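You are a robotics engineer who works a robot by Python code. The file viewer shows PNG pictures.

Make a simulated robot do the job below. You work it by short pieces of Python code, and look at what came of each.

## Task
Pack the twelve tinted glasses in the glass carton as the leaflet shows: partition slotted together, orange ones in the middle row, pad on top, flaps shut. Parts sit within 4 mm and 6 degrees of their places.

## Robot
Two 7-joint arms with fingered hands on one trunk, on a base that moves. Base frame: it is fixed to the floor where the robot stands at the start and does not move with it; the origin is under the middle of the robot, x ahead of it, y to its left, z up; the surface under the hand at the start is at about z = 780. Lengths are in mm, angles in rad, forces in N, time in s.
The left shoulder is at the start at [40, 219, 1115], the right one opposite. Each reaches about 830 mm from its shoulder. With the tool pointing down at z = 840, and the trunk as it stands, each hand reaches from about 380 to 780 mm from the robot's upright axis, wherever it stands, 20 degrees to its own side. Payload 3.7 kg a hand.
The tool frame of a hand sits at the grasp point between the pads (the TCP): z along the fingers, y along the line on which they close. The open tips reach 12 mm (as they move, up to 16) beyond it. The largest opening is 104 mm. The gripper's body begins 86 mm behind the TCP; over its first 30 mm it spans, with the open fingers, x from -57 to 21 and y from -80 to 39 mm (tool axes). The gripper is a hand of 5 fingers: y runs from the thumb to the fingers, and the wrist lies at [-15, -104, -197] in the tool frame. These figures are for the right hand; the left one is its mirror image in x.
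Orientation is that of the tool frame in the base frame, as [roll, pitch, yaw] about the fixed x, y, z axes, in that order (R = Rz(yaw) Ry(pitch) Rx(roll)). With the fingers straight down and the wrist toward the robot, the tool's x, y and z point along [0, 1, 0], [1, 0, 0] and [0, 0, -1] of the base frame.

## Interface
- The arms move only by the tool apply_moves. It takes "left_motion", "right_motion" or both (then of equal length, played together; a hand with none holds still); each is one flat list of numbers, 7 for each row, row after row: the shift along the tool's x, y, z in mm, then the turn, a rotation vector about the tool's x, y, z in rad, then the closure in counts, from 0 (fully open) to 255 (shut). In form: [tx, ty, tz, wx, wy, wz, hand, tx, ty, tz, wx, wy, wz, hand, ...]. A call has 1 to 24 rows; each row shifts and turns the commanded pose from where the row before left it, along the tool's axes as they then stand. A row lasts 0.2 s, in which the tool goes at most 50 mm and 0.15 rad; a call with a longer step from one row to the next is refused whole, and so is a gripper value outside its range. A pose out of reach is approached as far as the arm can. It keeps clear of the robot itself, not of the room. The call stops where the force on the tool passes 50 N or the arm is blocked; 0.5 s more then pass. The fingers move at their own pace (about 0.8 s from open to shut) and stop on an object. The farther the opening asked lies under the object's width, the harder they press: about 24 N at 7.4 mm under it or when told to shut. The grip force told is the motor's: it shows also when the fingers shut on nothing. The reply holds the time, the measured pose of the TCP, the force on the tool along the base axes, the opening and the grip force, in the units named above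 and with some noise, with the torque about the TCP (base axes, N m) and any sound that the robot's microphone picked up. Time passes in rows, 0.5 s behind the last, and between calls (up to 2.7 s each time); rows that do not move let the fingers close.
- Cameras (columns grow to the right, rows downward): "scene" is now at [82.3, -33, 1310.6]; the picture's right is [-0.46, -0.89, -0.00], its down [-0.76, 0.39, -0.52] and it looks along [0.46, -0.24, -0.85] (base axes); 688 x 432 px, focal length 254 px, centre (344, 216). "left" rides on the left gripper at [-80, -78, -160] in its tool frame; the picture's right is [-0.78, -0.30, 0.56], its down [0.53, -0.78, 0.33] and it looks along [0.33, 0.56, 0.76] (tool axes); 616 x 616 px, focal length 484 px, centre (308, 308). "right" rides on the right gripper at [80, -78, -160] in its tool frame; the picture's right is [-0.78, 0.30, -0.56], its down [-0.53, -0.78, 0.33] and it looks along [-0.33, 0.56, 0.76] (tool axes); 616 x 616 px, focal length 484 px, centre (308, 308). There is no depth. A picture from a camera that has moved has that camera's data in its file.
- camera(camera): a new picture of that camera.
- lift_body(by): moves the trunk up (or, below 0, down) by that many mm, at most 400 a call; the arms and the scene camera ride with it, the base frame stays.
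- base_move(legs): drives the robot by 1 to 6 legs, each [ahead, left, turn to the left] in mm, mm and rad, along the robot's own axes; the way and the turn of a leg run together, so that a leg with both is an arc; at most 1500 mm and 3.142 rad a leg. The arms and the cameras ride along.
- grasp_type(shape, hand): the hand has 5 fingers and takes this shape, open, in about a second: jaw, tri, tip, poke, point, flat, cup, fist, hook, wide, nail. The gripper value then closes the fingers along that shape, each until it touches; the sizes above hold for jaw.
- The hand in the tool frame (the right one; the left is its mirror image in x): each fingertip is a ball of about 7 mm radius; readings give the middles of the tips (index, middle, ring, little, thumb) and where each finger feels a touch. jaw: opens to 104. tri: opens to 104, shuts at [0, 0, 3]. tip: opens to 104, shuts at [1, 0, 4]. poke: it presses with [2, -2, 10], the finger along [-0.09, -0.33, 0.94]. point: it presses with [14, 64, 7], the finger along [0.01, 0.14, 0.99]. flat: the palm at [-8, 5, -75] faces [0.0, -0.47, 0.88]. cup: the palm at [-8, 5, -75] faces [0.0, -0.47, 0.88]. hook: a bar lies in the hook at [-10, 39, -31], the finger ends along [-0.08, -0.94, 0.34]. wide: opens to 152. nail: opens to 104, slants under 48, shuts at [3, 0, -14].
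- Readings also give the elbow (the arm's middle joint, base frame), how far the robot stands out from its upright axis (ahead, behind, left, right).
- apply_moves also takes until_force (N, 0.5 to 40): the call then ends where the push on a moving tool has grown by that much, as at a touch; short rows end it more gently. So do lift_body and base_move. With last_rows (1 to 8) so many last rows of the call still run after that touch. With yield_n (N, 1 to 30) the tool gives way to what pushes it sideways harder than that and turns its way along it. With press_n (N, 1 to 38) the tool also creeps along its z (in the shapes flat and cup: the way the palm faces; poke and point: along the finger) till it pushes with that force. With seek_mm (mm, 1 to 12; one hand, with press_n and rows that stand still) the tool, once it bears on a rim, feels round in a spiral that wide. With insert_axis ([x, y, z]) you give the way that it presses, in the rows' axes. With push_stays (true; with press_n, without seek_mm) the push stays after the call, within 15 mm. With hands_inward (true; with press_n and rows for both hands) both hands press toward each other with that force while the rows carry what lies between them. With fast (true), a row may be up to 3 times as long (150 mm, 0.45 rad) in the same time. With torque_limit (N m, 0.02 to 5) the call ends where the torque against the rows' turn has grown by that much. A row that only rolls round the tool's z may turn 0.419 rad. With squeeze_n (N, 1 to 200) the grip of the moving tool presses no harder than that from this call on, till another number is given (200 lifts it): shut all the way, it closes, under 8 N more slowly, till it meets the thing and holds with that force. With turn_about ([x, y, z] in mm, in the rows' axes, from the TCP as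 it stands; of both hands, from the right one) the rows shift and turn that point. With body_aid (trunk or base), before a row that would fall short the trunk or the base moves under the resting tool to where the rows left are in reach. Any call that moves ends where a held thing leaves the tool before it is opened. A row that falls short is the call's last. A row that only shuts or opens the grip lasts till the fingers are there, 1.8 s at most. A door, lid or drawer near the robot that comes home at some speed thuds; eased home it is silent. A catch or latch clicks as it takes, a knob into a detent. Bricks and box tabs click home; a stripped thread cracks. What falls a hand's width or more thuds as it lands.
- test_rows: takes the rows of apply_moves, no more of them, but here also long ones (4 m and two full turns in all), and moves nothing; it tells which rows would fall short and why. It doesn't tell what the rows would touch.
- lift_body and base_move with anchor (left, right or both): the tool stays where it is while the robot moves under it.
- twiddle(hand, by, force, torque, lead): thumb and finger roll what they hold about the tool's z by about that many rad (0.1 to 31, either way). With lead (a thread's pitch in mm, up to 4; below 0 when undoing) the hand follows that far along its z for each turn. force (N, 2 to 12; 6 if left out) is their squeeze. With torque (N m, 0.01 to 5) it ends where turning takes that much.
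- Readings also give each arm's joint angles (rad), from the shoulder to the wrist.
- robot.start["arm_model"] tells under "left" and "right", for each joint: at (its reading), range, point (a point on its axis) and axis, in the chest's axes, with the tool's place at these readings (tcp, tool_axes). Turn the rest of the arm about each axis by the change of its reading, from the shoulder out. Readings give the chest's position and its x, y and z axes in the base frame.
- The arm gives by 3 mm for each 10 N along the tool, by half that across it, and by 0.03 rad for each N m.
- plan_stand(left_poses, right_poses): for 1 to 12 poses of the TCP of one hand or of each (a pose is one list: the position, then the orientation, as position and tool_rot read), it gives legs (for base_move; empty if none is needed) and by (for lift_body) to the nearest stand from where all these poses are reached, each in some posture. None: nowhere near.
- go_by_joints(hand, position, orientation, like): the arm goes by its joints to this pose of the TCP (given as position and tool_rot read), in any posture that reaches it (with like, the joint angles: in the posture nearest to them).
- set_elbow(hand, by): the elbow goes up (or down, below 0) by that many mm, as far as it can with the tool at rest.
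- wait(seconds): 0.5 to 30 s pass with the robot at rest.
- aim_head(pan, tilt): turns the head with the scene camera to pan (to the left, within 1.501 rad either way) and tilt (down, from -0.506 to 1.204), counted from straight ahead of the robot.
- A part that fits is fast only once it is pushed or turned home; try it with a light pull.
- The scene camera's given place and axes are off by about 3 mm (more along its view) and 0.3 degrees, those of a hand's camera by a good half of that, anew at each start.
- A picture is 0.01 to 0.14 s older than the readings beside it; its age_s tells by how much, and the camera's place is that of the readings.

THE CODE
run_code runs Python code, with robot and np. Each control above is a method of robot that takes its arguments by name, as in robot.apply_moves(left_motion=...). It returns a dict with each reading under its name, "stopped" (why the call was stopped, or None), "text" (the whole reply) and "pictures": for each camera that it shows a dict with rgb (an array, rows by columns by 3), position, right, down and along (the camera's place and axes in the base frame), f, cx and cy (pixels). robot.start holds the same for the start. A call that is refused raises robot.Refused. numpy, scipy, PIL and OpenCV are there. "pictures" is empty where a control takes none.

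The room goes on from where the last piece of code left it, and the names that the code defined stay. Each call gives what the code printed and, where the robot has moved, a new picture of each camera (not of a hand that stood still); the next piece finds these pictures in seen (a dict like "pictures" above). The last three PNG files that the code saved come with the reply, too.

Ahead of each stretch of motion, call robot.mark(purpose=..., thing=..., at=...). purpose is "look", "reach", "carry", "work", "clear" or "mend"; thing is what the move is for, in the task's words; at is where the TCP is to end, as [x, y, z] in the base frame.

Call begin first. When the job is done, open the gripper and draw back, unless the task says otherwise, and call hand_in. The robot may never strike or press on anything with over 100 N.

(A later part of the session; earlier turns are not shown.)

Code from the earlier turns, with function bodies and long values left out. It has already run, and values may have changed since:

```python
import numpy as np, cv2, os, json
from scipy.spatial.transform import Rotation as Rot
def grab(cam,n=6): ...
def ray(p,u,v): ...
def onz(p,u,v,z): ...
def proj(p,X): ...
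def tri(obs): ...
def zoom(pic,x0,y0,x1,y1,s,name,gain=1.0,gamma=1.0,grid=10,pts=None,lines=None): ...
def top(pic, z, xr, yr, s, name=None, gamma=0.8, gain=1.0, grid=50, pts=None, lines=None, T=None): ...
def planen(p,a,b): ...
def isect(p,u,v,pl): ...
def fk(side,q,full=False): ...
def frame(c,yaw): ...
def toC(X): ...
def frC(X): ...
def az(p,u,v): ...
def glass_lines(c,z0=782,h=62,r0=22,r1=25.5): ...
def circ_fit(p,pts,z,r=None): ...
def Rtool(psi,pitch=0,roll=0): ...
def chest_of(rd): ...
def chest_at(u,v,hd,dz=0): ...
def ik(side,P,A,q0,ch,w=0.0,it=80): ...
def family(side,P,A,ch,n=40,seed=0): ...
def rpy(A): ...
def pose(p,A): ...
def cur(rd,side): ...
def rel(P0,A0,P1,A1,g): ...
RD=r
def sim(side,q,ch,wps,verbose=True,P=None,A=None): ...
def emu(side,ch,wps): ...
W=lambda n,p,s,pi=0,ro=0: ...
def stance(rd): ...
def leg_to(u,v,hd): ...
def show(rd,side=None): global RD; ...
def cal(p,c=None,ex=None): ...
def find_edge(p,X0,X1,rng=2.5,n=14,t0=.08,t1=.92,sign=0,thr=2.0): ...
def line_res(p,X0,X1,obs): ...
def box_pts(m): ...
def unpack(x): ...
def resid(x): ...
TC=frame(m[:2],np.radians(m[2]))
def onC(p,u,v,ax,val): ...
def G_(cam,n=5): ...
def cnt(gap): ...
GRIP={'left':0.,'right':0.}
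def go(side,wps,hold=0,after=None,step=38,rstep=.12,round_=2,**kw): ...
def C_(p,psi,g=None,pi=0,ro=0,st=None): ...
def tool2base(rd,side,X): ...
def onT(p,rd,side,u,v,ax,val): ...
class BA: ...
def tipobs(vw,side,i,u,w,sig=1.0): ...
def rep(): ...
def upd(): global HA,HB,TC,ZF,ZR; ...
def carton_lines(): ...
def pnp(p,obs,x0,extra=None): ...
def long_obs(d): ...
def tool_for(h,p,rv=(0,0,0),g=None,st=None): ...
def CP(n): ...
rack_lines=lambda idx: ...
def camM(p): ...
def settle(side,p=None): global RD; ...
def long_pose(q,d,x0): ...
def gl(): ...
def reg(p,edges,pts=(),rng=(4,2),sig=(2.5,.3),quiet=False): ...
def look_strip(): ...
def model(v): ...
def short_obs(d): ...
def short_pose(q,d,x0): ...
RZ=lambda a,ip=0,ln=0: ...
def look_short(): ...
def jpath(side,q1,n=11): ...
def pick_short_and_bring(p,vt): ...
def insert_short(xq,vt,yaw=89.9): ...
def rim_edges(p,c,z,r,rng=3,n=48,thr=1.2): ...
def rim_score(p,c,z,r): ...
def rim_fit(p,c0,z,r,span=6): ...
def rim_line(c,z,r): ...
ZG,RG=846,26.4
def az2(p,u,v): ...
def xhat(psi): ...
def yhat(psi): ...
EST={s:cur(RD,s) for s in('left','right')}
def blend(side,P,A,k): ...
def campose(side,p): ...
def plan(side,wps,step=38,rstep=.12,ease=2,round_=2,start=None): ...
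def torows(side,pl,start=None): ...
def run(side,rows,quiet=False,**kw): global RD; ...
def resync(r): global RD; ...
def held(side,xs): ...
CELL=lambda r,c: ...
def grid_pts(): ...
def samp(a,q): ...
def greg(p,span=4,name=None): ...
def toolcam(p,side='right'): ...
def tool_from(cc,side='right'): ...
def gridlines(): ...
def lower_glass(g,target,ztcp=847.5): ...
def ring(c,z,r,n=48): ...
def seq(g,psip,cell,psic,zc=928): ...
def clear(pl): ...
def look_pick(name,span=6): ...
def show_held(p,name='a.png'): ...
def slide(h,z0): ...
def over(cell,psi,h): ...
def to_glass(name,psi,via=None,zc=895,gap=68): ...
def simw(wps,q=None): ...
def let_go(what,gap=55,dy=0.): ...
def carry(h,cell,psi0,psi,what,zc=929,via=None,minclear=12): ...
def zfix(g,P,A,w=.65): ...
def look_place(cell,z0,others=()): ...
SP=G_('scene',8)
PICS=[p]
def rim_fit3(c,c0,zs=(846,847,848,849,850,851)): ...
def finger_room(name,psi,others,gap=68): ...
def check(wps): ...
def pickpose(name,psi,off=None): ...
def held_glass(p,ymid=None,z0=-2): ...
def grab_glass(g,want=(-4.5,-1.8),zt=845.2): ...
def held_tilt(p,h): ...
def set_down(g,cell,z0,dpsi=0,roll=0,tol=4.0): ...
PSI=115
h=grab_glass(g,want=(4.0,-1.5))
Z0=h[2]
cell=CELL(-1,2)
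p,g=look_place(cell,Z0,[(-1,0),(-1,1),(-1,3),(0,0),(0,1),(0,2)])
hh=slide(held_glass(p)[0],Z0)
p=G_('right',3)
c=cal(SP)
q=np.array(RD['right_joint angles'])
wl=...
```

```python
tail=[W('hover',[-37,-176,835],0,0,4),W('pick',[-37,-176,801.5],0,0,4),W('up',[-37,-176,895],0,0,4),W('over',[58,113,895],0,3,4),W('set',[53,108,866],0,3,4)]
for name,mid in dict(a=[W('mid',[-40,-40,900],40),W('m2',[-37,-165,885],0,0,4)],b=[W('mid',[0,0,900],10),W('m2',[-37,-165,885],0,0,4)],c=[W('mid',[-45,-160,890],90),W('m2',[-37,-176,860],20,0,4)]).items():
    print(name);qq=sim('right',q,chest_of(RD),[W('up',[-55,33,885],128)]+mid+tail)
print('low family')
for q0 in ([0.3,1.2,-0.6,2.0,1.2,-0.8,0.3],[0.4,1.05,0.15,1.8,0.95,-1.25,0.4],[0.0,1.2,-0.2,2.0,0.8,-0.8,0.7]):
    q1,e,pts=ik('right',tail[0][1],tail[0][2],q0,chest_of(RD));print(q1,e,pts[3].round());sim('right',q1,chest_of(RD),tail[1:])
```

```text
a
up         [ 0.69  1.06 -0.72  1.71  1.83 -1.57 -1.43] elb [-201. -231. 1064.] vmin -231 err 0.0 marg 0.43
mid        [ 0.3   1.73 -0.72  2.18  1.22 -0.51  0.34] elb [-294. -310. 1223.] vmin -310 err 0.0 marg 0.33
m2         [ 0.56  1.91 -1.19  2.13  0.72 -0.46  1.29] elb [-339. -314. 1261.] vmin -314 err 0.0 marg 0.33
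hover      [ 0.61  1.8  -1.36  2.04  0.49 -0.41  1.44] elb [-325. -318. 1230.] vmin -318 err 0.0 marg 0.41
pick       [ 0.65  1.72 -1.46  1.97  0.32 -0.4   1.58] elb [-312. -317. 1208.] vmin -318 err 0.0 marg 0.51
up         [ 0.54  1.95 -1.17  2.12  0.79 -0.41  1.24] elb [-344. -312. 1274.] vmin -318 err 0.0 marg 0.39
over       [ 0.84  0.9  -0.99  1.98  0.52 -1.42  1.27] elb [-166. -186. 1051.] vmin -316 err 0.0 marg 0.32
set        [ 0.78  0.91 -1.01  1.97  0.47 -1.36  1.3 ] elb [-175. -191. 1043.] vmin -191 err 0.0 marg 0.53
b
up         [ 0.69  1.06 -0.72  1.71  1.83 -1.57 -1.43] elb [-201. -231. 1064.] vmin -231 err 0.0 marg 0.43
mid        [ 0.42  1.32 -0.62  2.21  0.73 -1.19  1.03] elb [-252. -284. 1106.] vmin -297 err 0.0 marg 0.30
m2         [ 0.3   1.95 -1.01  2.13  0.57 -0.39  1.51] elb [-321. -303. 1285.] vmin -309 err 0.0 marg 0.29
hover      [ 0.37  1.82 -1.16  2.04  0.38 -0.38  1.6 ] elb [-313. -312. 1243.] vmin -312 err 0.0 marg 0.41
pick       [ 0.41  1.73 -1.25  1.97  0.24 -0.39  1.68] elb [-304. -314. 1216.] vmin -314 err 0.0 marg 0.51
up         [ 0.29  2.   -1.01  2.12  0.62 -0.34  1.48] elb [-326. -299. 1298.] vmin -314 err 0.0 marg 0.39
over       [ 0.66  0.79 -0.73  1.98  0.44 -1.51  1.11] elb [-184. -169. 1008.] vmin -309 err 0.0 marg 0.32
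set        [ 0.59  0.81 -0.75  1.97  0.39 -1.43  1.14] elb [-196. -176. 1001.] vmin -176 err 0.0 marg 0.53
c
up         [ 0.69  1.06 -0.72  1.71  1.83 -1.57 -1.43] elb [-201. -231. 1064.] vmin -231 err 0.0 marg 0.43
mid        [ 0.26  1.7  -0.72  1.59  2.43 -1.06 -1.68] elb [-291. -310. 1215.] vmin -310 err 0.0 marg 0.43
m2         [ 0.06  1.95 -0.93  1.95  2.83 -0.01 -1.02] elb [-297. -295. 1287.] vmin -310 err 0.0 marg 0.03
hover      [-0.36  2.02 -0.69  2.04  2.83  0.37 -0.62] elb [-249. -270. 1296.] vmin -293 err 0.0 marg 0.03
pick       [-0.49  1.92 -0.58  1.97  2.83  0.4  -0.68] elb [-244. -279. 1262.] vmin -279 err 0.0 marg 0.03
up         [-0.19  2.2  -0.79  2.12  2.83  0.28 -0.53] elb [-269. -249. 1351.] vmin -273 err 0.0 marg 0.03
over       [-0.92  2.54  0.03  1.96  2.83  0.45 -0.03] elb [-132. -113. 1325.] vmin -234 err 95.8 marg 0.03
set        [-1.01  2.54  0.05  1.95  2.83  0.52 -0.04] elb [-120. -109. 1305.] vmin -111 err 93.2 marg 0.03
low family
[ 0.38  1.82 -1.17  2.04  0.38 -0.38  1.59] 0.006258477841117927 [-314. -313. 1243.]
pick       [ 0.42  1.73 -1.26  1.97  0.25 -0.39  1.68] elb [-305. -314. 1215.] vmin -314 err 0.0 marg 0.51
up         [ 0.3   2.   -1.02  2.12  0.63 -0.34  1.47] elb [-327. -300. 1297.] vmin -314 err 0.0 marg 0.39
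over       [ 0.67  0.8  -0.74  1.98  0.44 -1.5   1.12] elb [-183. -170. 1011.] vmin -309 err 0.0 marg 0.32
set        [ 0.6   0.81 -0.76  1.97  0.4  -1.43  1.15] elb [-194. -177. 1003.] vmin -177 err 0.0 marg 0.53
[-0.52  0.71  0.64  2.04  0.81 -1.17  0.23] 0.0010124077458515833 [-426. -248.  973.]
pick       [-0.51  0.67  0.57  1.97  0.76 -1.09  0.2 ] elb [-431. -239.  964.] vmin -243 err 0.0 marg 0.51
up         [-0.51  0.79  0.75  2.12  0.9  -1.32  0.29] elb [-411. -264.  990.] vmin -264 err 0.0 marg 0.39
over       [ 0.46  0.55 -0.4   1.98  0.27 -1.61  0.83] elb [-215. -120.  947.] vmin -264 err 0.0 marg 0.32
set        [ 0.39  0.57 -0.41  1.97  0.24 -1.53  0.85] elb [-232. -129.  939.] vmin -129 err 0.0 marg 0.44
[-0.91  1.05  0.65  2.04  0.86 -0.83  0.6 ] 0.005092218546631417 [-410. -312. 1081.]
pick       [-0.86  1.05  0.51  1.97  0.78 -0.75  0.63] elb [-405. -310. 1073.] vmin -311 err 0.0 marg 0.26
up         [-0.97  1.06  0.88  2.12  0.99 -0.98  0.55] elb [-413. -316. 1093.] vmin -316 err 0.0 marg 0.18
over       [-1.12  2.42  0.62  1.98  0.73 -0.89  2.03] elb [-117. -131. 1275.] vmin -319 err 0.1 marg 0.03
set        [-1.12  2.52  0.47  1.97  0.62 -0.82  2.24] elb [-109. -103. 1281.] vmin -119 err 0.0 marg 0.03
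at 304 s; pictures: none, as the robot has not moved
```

```python
P,A=EST['right']
wps=[(P+[0,0,10],A,None,7),(P+[0,0,38],A,None,20),C_([-45,-25,925],32,None)]
q1=simw(wps);sim('right',q1,chest_of(RD),[W('m2',[-37,-165,885],0,0,4)]+tail);check(wps)
robot.mark(purpose="reach",thing="pad",at=[float(v) for v in frC([-37,-176,802])])
r=go('right',wps,hold=1)
p=G_('right',6);PICS.append(p);cc=greg(p,5);print(toC(tool_from(cc)[0]),toC(EST['right'][0]))
pts=[]
for r_ in (1,0,-1):
    for c_ in (3,2,1,0):
        f,s=rim_fit(cc,CELL(r_,c_),849,RG,4);print((r_,c_),(f-CELL(r_,c_)).round(1),'%.1f'%s);pts.append(ring(CELL(r_,c_),849,RG,20))
zoom(cc,0,0,450,616,2,'a.png',gamma=.7,grid=0,pts=np.concatenate(pts),lines=carton_lines()[:1])
```

```text
0          [ 0.67  1.02 -0.75  1.65  1.8  -1.57 -1.46] elb [-199. -224. 1054.] vmin -224 err 0.0 marg 0.44
1          [ 0.71  1.04 -0.73  1.68  1.83 -1.61 -1.41] elb [-196. -226. 1063.] vmin -226 err 0.0 marg 0.40
2          [ 0.38  1.72 -0.71  2.29  1.06 -0.68  0.66] elb [-296. -311. 1220.] vmin -311 err 0.0 marg 0.23
m2         [ 0.52  1.91 -1.16  2.13  0.7  -0.45  1.32] elb [-336. -313. 1265.] vmin -313 err 0.0 marg 0.24
hover      [ 0.58  1.81 -1.33  2.04  0.47 -0.41  1.46] elb [-323. -317. 1232.] vmin -317 err 0.0 marg 0.41
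pick       [ 0.62  1.72 -1.43  1.97  0.31 -0.4   1.59] elb [-311. -317. 1209.] vmin -317 err 0.0 marg 0.51
up         [ 0.5   1.96 -1.14  2.12  0.77 -0.4   1.27] elb [-342. -310. 1277.] vmin -317 err 0.0 marg 0.39
over       [ 0.81  0.89 -0.95  1.98  0.51 -1.44  1.25] elb [-169. -184. 1045.] vmin -315 err 0.0 marg 0.32
set        [ 0.75  0.9  -0.97  1.97  0.46 -1.37  1.28] elb [-178. -189. 1037.] vmin -189 err 0.0 marg 0.53
19 every row is in reach
t 308.7 stopped: None stance [-504.26  180.62   18.37   70.9 ] out [662.0, 328.0, 345.0, 607.0]
  right C [-43.3 -24.6 924.3] psi 32.2 z [ 0. -0. -1.] F [0.9 0.1 0.3] T [ 0.03  0.   -0.01] gap 54.0 ff 0.0 tip
    q [0.389, 1.703, -0.71, 2.286, 1.045, -0.688, 0.665] elb [-298. -309. 1217.]
    tips [[0.5, 34.6, 3.4], [-7.9, -4.3, -47.9], [-25.0, -7.0, -56.0], [-35.7, -8.2, -61.6], [-0.6, -35.3, 3.9]]
  >> right joints allow a turn about the tool's z of: [1.222, -3.491]
    est [-44.6 -24.9 924.8]
greg n 213 score 0.42 e [ 0.34  2.2  -1.1  -0.05  0.01  0.15]
[-44.89 -24.38 923.04] [-44.56 -24.91 924.83]
(1, 3) [-1.2  0.8] 4.8
(1, 2) [2.5 1. ] 4.7
(1, 1) [-4.8  4. ] 2.7
(1, 0) [4.  4.2] 2.1
(0, 3) [ 0.  -2.5] 4.3
(0, 2) [0. 1.] 4.6
(0, 1) [ 1.8 -0.2] 4.5
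(0, 0) [1.  0.5] 2.0
(-1, 3) [2.  1.2] 4.5
(-1, 2) [1.2 0.5] 4.7
(-1, 1) [1.  0.8] 4.8
(-1, 0) [1.8 0.5] 3.8
at 309 s; pictures: scene, right, a.png
```

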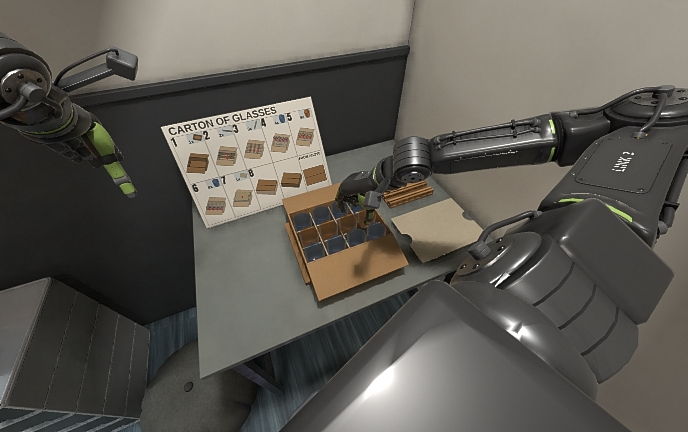

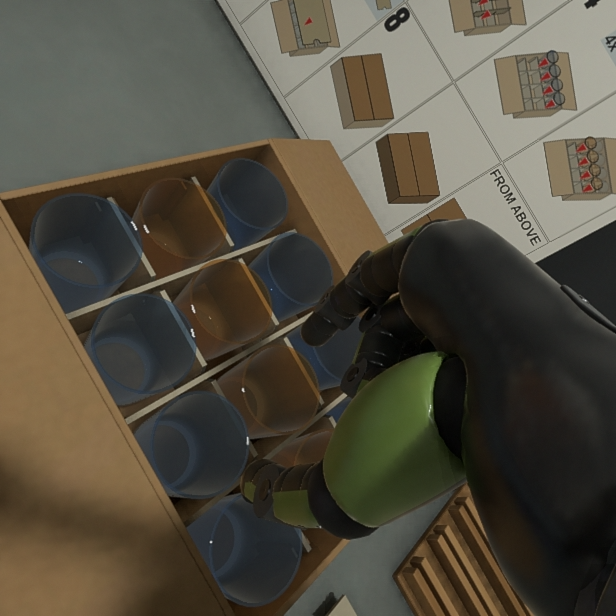

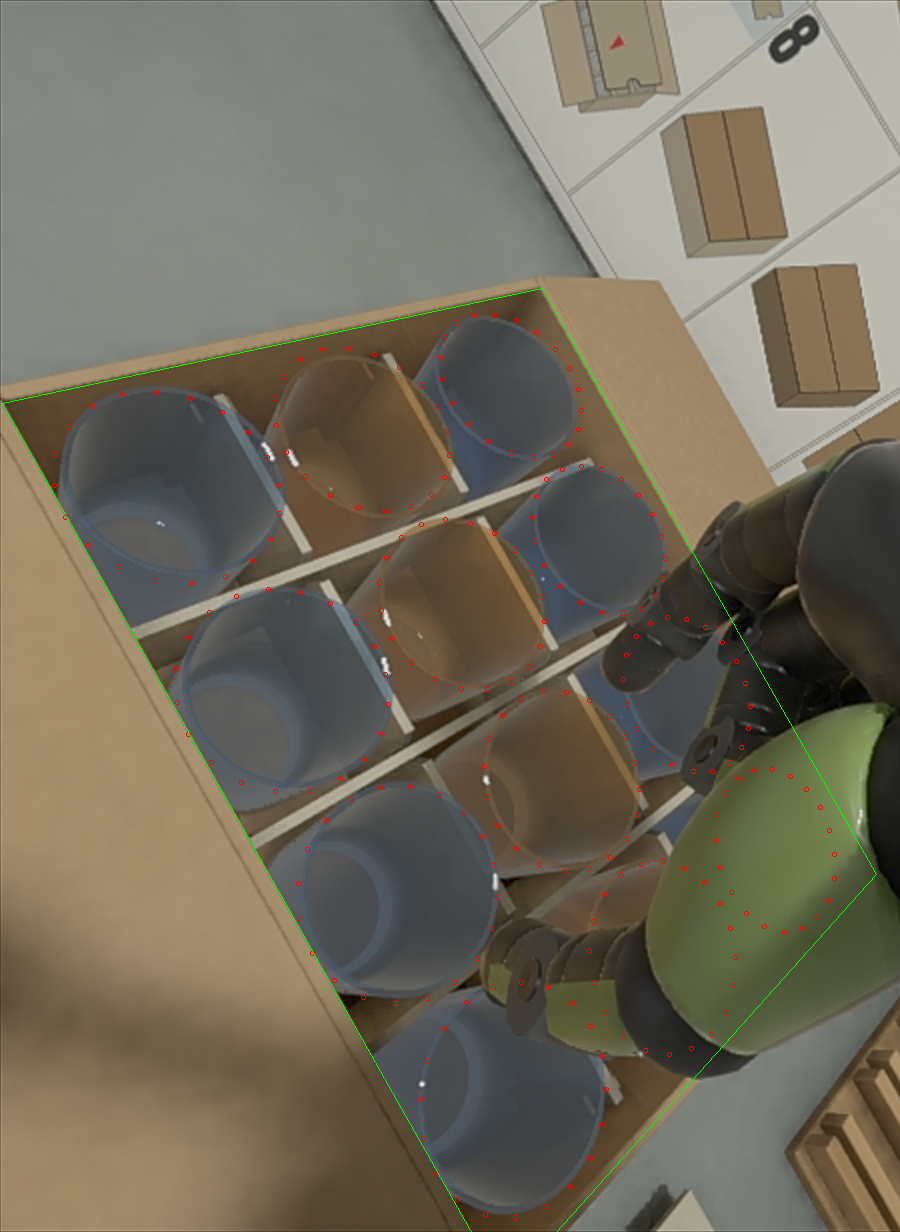

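```python
r=robot.grasp_type(shape='jaw',hand='right');GRIP['right']=0.;RD=r
wps=[C_([-38,-165,890],3,cnt(86),0,3.5),C_([-36.3,-175.3,860],-1,cnt(86),0,4),C_([-36.3,-175.3,832],-1,cnt(86),0,4,st=14)]
simw(wps);check(wps)
r=go('right',wps,hold=1)
PH=G_('right',6);c=cal(PH)
def pad_outline(cen,yaw,z=800.9,hu=84.8,hv=114.,rn=20.5):
    th=np.linspace(0,np.pi,9)
    L=[(hu,hv),(rn,hv)]+[(rn*np.cos(a),hv-rn*np.sin(a)) for a in th]+[(-hu,hv),(-hu,-hv)]+[(-rn*np.cos(a),-hv+rn*np.sin(a)) for a in th]+[(hu,-hv),(hu,hv)]
    L=np.array(L)@Rot.from_euler('z',yaw,degrees=True).as_matrix()[:2,:2].T+cen
    return frC(np.c_[L,np.full(len(L),z)])
zoom(c,0,150,460,616,2.2,'a.png',gamma=.75,grid=20,lines=[pad_outline([-90.5,-284],-.8)])
```

```text
0          [ 0.5   1.92 -1.14  2.13  0.75 -0.42  1.23] elb [-338. -314. 1270.] vmin -314 err 0.0 marg 0.24
1          [ 0.57  1.85 -1.26  2.08  0.59 -0.44  1.38] elb [-332. -318. 1246.] vmin -318 err 0.0 marg 0.41
2          [ 0.6   1.78 -1.35  2.03  0.46 -0.43  1.48] elb [-322. -319. 1227.] vmin -319 err 0.0 marg 0.46
10 every row is in reach
t 312.4 stopped: None stance [-504.41  180.29   18.37   70.9 ] out [662.0, 328.0, 345.0, 595.0]
  right C [ -36.1 -176.3  833.4] psi -1.0 z [-0.    0.07 -1.  ] F [ 0.8 -0.4  0.3] T [0.02 0.01 0.01] gap 86.8 ff 0.0 jaw
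    q [0.579, 1.789, -1.328, 2.037, 0.461, -0.436, 1.482] elb [-324. -316. 1228.]
    tips [[5.7, 50.2, 3.8], [-10.8, 50.3, 4.0], [-26.4, 51.1, -0.7], [-43.2, 50.5, -14.8], [0.3, -50.9, 2.1]]
  >> right joints allow a turn about the tool's z of: [2.269, -2.269]
    est [ -36.3 -175.6  832.4]
at 312 s; pictures: scene, right, a.png
```

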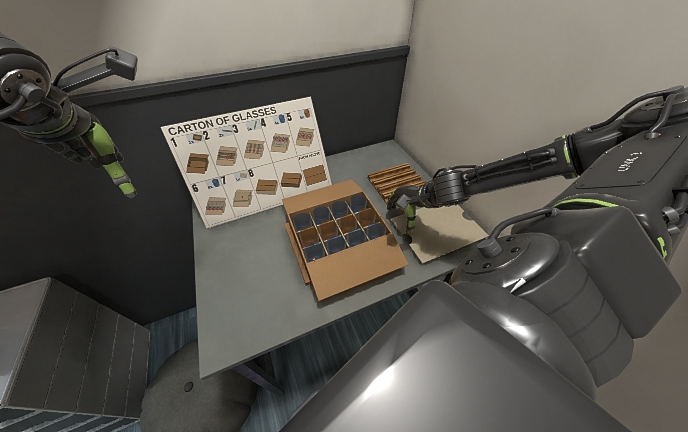

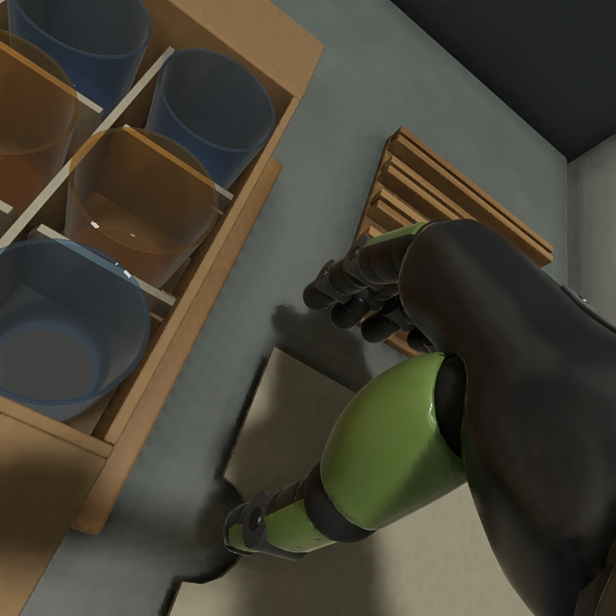

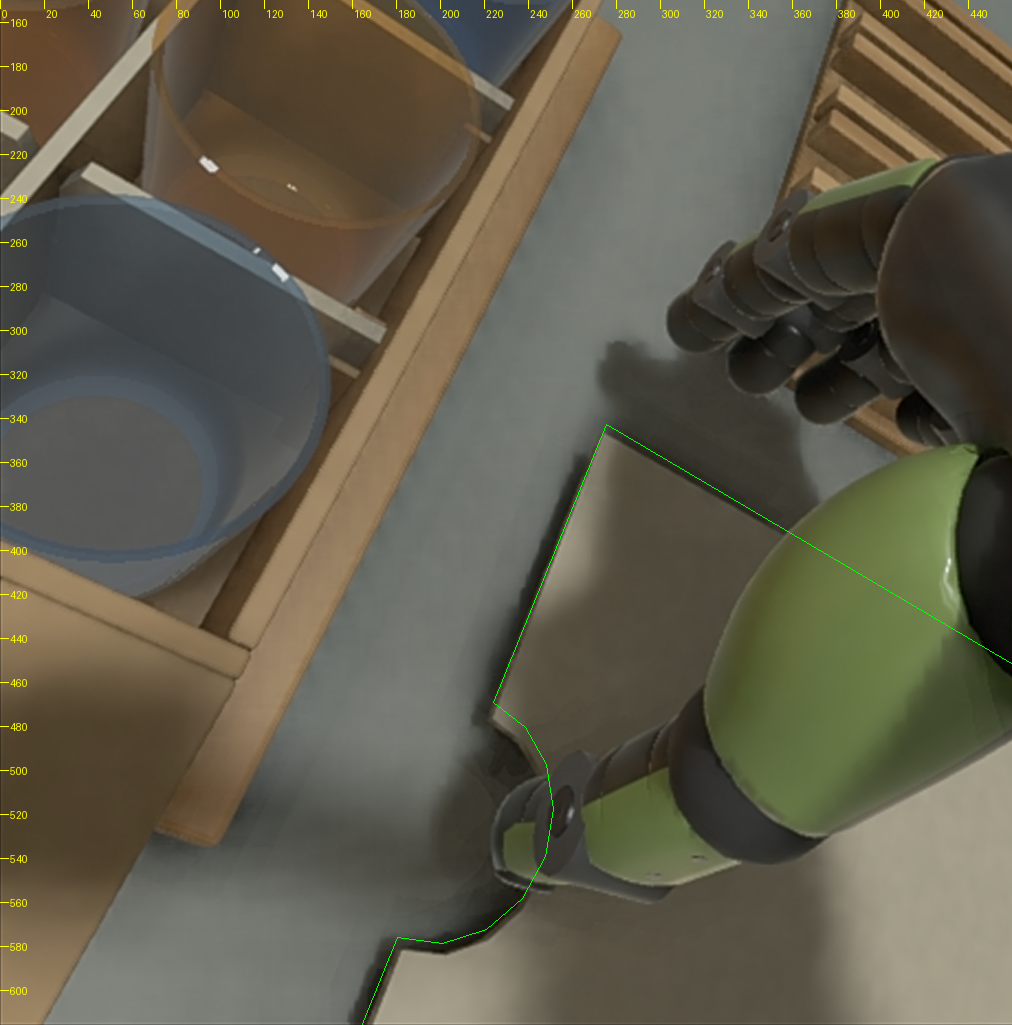

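```python
zoom(c,200,330,380,510,5.5,'a.png',gamma=.5,grid=10)
zoom(c,140,460,296,616,6,'b.png',gamma=.5,grid=10)
zoom(cal(PICS[-1]),280,560,420,616,7,'c.png',gamma=.6,grid=10)
```

```text
at 312 s; pictures: a.png, b.png, c.png
```

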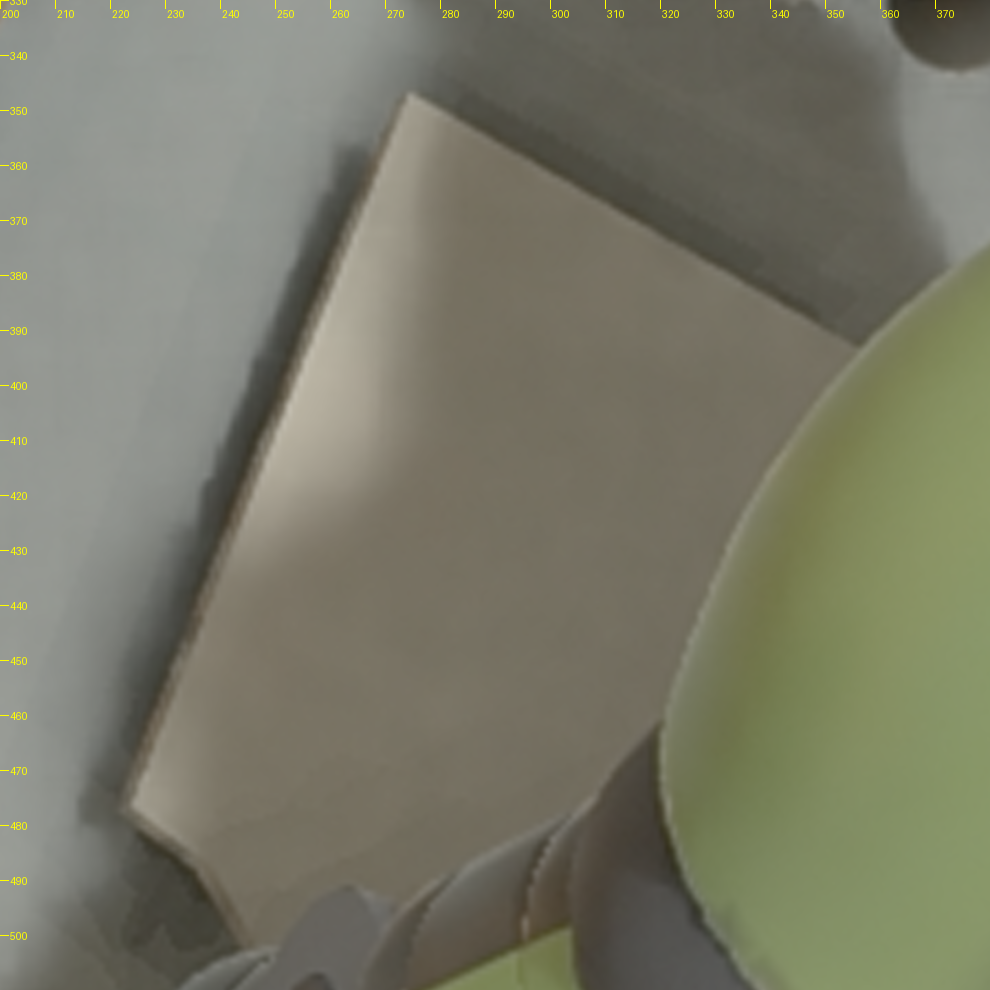

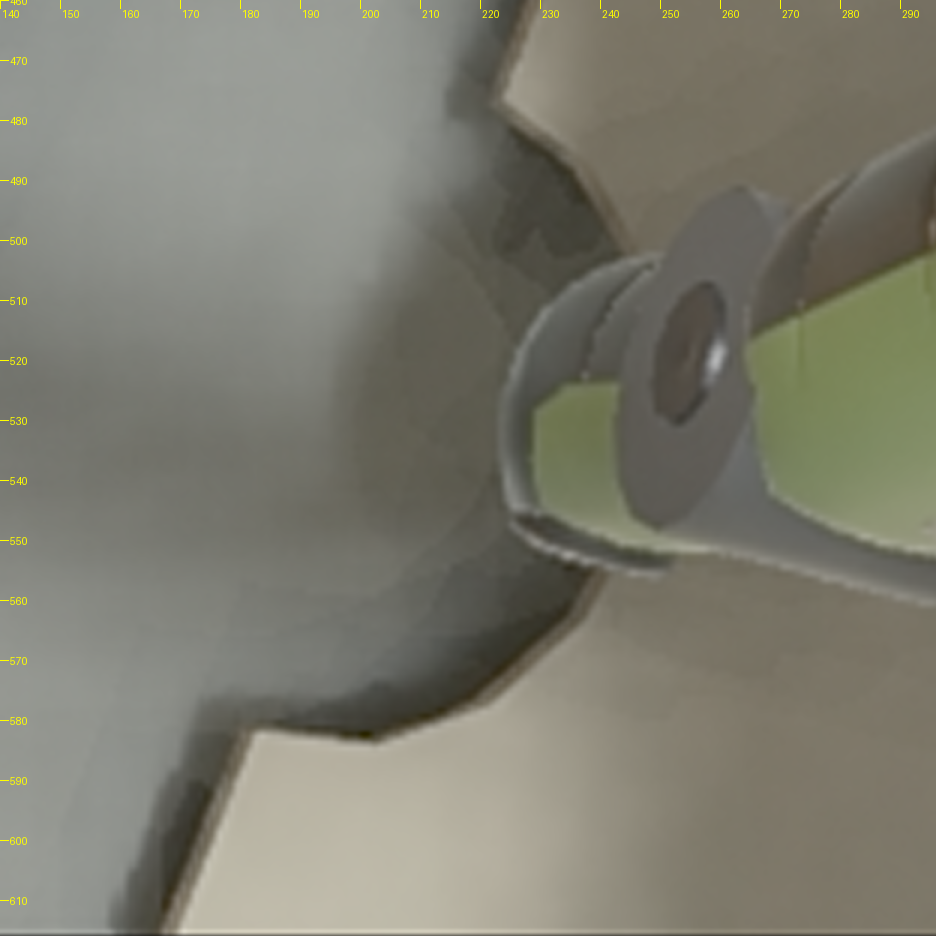

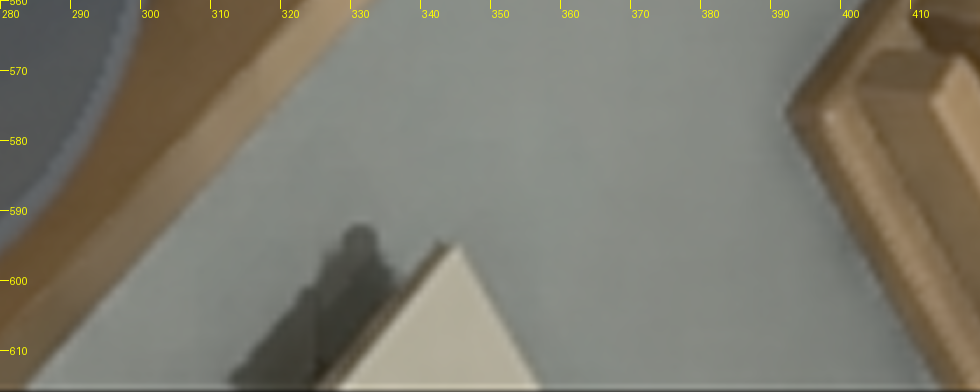

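```python
X,res=tri([(c,274.5,346.7),(cal(PICS[-1]),345.6,594.7)]);print(toC(X),res)
X,res=tri([(c,274.5,346.7),(cal(SP),380+90/8,180+300/8)]);print(toC(X),res)
Pt,At=tool_from(c);print(toC(Pt),toC(EST['right'][0]))
for z in (799,800.9,803):
    pts={nm:toC(onz(c,x,y,z))[:2] for nm,(x,y) in dict(FL=(274.5,346.7),Fe=(356.5,393),nf=(223.6,476.8),v1=(236.8,486.3),v5=(237.3,563),v6=(221,577.5),v7=(202.5,583.6),nn=(182.3,581.7),Le=(169.3,616)).items()}
    print(z,{k:v.round(1).tolist() for k,v in pts.items()},'ear %.1f notch %.1f'%(np.linalg.norm(pts['FL']-pts['nf']),np.linalg.norm(pts['nn']-pts['nf'])),'half %.1f'%np.linalg.norm(pts['FL']-(pts['nn']+pts['nf'])/2))
cc=greg(PH,5);print(toC(tool_from(cc)[0]))
for r_ in (1,0,-1): f,s=rim_fit(cc,CELL(r_,0),849,RG,4);print(r_,(f-CELL(r_,0)).round(1),'%.1f'%s)
for i,P_ in enumerate(PICS): print(i,toC(P_['position']).round())
```

```text
[  -4.94 -171.84  799.66] [array([ 0.7, -1.1]), array([-0.8,  0.5])]
[  -7.66 -169.83  804.46] [array([-0.1, -1.4]), array([0.2, 0.1])]
[ -37.99 -177.08  831.85] [ -36.25 -175.55  832.35]
799 {'FL': [-5.3, -171.9], 'Fe': [-5.1, -223.2], 'nf': [-70.8, -171.8], 'v1': [-72.0, -178.8], 'v5': [-98.4, -190.3], 'v6': [-105.1, -185.7], 'v7': [-109.1, -179.4], 'nn': [-110.8, -171.6], 'Le': [-122.1, -171.8]} ear 65.5 notch 40.1 half 85.5
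800.9 {'FL': [-6.3, -171.3], 'Fe': [-6.1, -222.1], 'nf': [-71.2, -171.2], 'v1': [-72.4, -178.1], 'v5': [-98.5, -189.5], 'v6': [-105.2, -185.0], 'v7': [-109.2, -178.7], 'nn': [-110.9, -171.0], 'Le': [-122.0, -171.1]} ear 64.8 notch 39.7 half 84.7
803 {'FL': [-7.5, -170.6], 'Fe': [-7.3, -220.9], 'nf': [-71.6, -170.5], 'v1': [-72.9, -177.3], 'v5': [-98.7, -188.6], 'v6': [-105.3, -184.1], 'v7': [-109.2, -178.0], 'nn': [-110.9, -170.3], 'Le': [-121.9, -170.5]} ear 64.2 notch 39.3 half 83.8
greg n 98 score 0.62 e [-0.46  1.45  1.94  0.04 -0.05  0.1 ]
[ -38.17 -175.38  833.81]
1 [ 4.2 -1.8] 4.7
0 [-0.5  0.8] 4.7
-1 [-1.   0.2] 3.3
0 [  15.  -29. 1078.]
1 [  14.  -29. 1008.]
2 [-109.  -67. 1079.]
3 [-112.  -67. 1008.]
4 [-163.   88. 1079.]
5 [-163.   86. 1011.]
6 [ -55. -193. 1078.]
7 [ -48. -188. 1012.]
8 [ -82. -136. 1080.]
9 [ -80. -133. 1009.]
10 [ -70.  -77. 1080.]
11 [ -65.  -75. 1009.]
12 [-154.   -0. 1084.]
at 312 s; pictures: none, as the robot has not moved
```

```python
f,s=rim_fit(cc,CELL(1,0),849,RG,5);print(f)
zoom(cc,110,0,330,220,4.5,'a.png',gamma=.6,grid=10,lines=gridlines(),pts=np.r_[ring(f,849,RG,24),ring(CELL(1,0),849,RG,48)])
zoom(cc,110,0,330,220,4.5,'b.png',gamma=.6,grid=10)
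```

```text
[ 63.4  -89.25]
at 312 s; pictures: a.png, b.png
```

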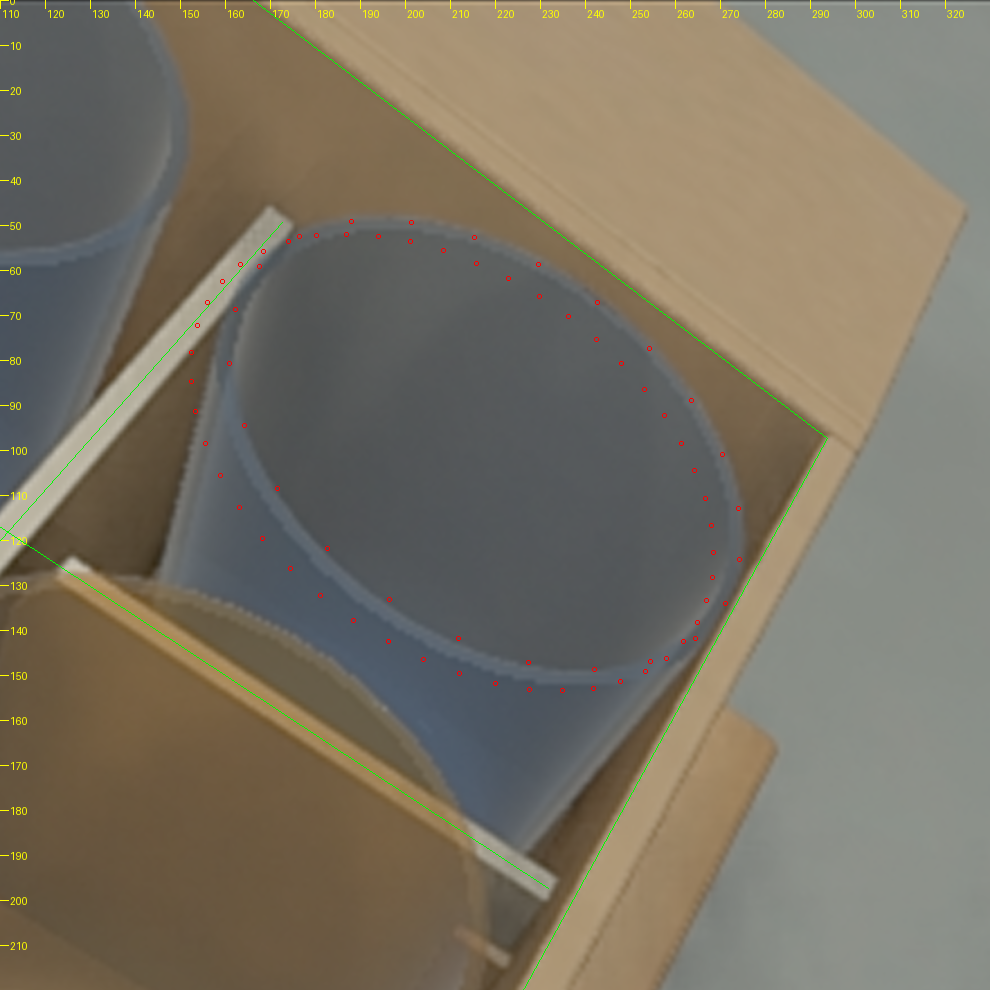

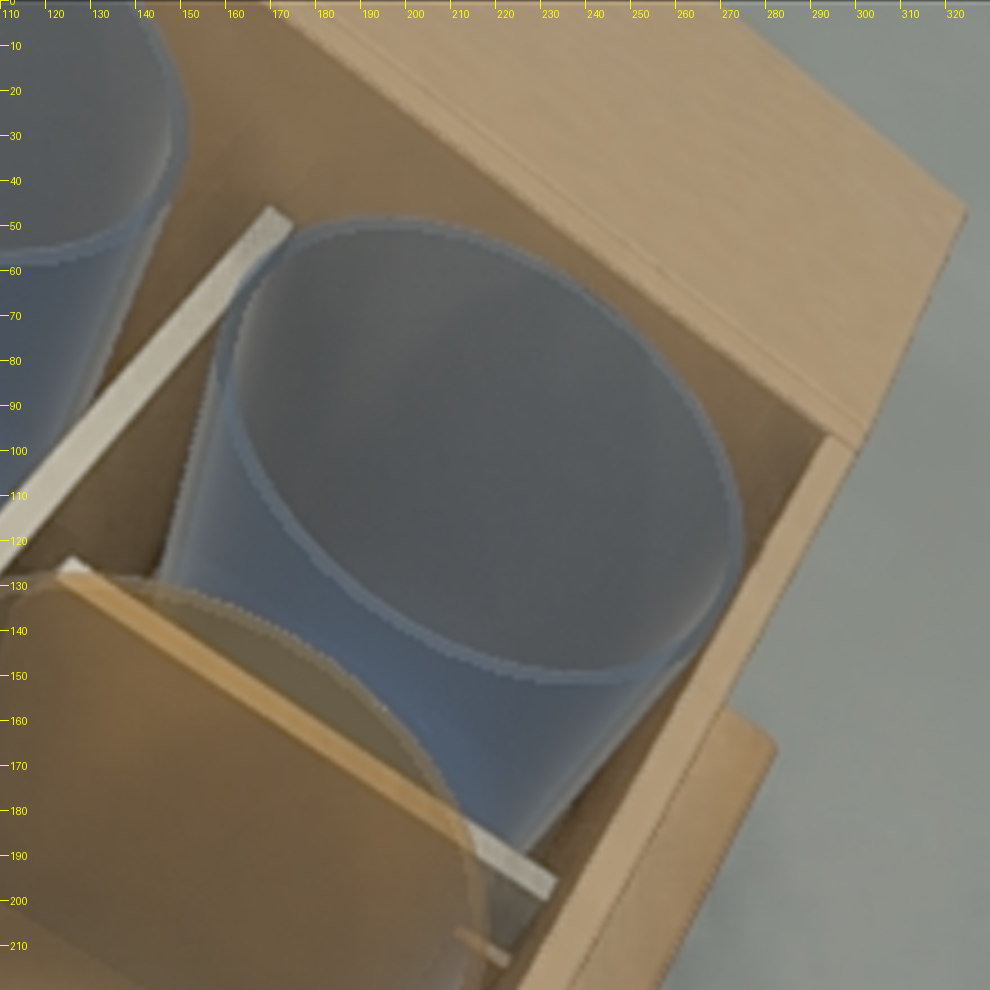

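```python
r=go('right',[C_([-37.0,-175.75,818],0,cnt(84),0,5.5,st=10)],round_=1,quiet=True)
r=go('right',[C_([-37.0,-175.75,801.5],0,cnt(84),0,5.5,st=4)],round_=1,until_force=3)
PD=G_('right',5);c2=cal(PD)
zoom(c2,130,250,460,616,2.8,'a.png',gamma=.6,grid=20,lines=[pad_outline([-89.3,-283.55],0,801.3,rn=19.9)])
```

```text
t 315.0 stopped: None stance [-504.4   180.19   18.37   70.9 ] out [662.0, 328.0, 345.0, 596.0]
  right C [ -37.4 -175.5  801.4] psi 0.1 z [-0.01  0.1  -0.99] F [-0.1  0.4  0.2] T [-0.01  0.02  0.  ] gap 85.0 ff 0.2 jaw
    q [0.607, 1.724, -1.424, 1.965, 0.312, -0.375, 1.602] elb [-315. -318. 1211.]
    tips [[6.8, 49.0, 4.3], [-10.5, 49.3, 3.1], [-27.0, 50.3, 0.6], [-43.2, 50.5, -14.8], [-0.2, -49.5, 3.4]]
  >> right joints allow a turn about the tool's z of: [2.443, -6.283]
    est [ -37.1 -175.7  801.5]
at 315 s; pictures: scene, right, a.png
```

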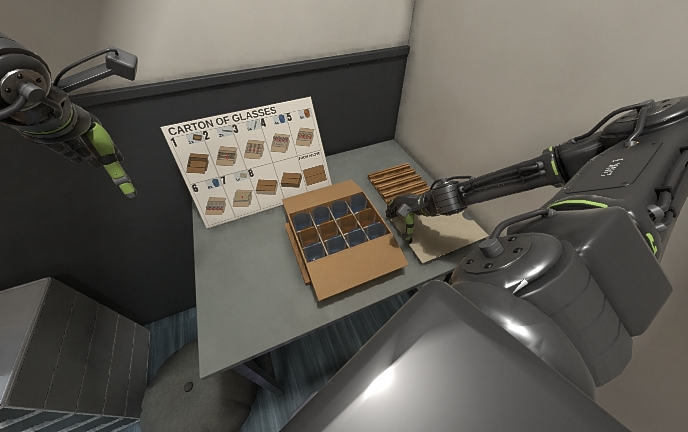

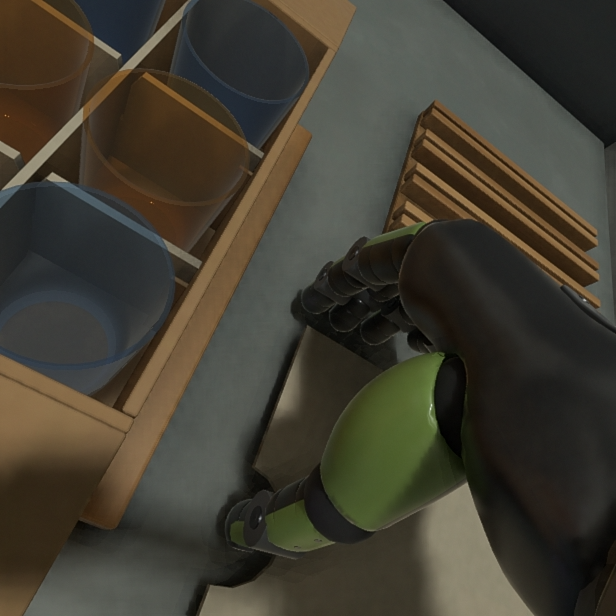

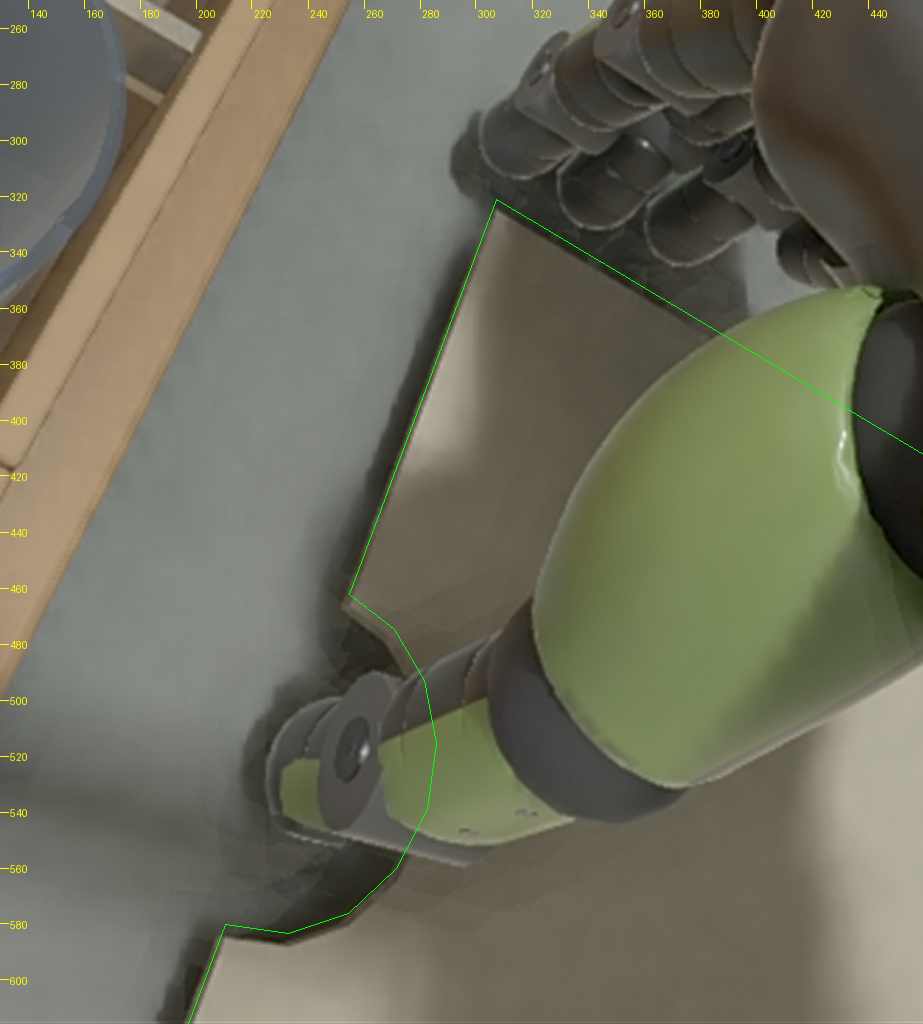

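```python
zoom(c2,280,300,400,400,8,'a.png',gamma=.5,grid=10)
zoom(c2,180,440,300,616,6,'b.png',gamma=.5,grid=10)
Pt,At=tool_from(c2);print(toC(Pt))
for z in (799.5,801,802.5):
    pts={nm:toC(onz(c2,x,y,z))-toC(Pt) for nm,(x,y) in dict(FL=(307.6,324.2),Fe=(385,371),nf=(254,466),nn=(209.5,584.7)).items()}
    print(z,{k:v.round(1).tolist() for k,v in pts.items()},'half %.1f'%np.linalg.norm(pts['FL']-(pts['nn']+pts['nf'])/2))
print([(TC[:3,:3].T@At@np.array(t)).round(1).tolist() for t in RD['right_fingertips']])
```

```text
[ -38.62 -175.84  801.62]
799.5 {'FL': [34.1, 5.1, -2.1], 'Fe': [33.7, -38.9, -2.1], 'nf': [-31.7, 5.4, -2.1], 'nn': [-71.7, 5.5, -2.1]} half 85.8
801 {'FL': [33.1, 5.7, -0.6], 'Fe': [32.7, -38.0, -0.6], 'nf': [-32.1, 6.0, -0.6], 'nn': [-71.8, 6.0, -0.6]} half 85.0
802.5 {'FL': [32.1, 6.2, 0.9], 'Fe': [31.8, -37.1, 0.9], 'nf': [-32.5, 6.5, 0.9], 'nn': [-71.9, 6.5, 0.9]} half 84.3
[[49.0, 7.1, -3.9], [49.3, -10.2, -4.4], [50.2, -26.9, -3.5], [50.5, -44.5, 10.3], [-49.5, 0.2, -3.1]]
at 315 s; pictures: a.png, b.png
```

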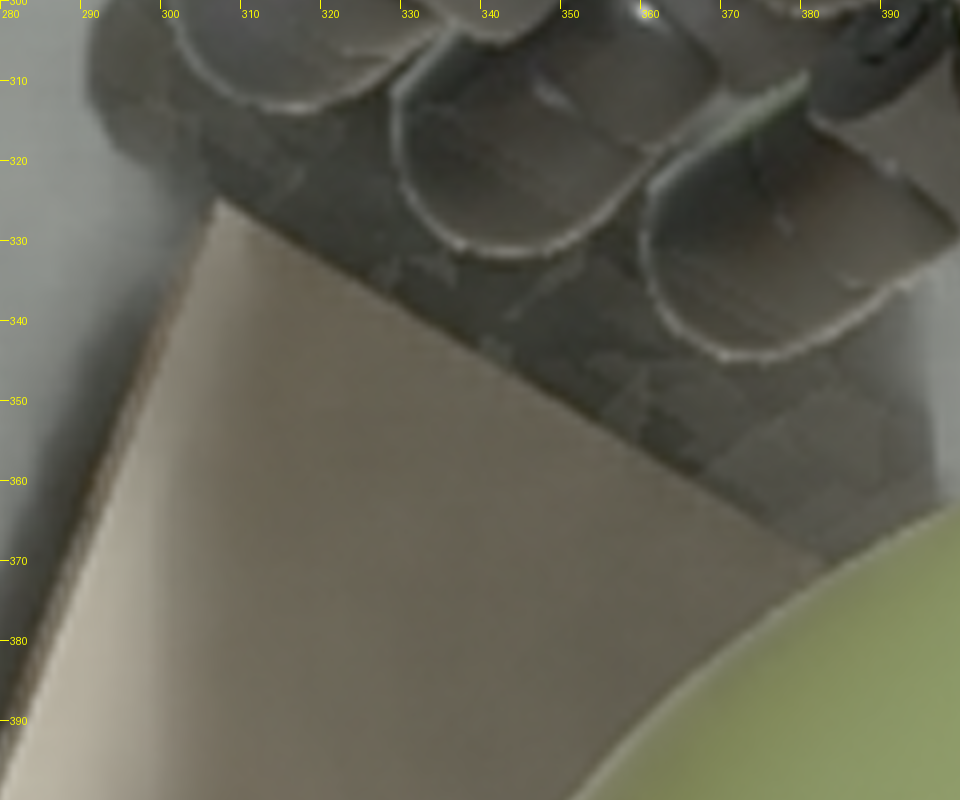

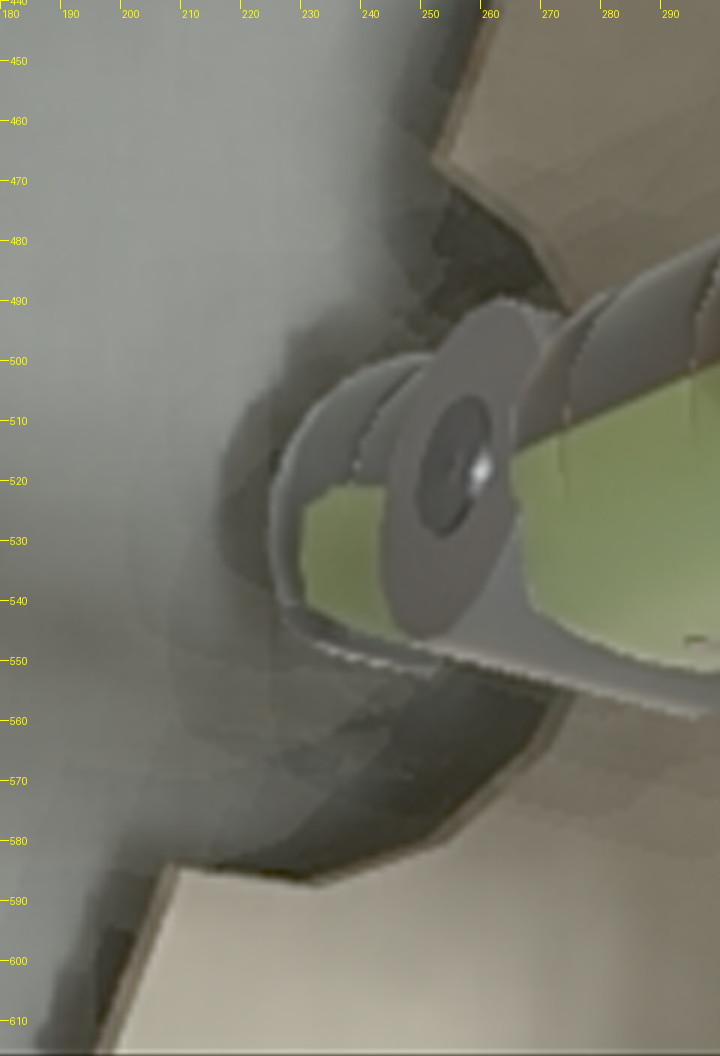

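```python
P,A=EST['right'];A1=Rot.from_euler('z',-4,degrees=True).as_matrix()@A
P1=P+TC[:3,:3]@[0,-3.0,0]
r=go('right',[(P1,A1,cnt(74),4)],round_=1,quiet=True)
r=run('right',[[0,0,0,0,0,0,cnt(68)],[0,0,0,0,0,0,cnt(63)],[0,0,0,0,0,0,cnt(54)],[0,0,0,0,0,0,cnt(54)]],squeeze_n=18)
PG=G_('right',5);c3=cal(PG)
zoom(c3,130,250,460,616,2.8,'a.png',gamma=.6,grid=20,lines=[pad_outline([-90.7,-283.8],0,801.1,rn=19.9)])
```

```text
t 317.2 stopped: None stance [-504.3   180.21   18.37   70.9 ] out [662.0, 328.0, 345.0, 597.0]
  right C [ -37.5 -179.3  800.3] psi -4.0 z [ 0.01  0.1  -0.99] F [1.  0.7 0.4] T [-0.01  0.01  0.  ] gap 61.3 ff 18.0 jaw
    q [0.627, 1.721, -1.445, 1.981, 0.279, -0.435, 1.686] elb [-313. -318. 1210.]
    tips [[5.7, 39.5, 3.6], [-11.1, 39.7, 3.9], [-28.3, 40.5, -0.1], [-42.1, 38.5, -13.2], [0.8, -36.0, 3.9]]
  >> left_mean force: [-0.08, 0.15, -0.06]
  >> right_mean force: [0.01, 0.12, 0.08]
  >> right_touch: [[4.9, 34.4, 4.3], [-10.8, 35.4, 3.3], [-27.6, 34.6, -0.4], -, [1.4, -31.1, 2.9]]
  >> right joints allow a turn about the tool's z of: [2.269, -6.283]
    est [ -37.2 -179.   801. ]
at 317 s; pictures: scene, right, a.png
```

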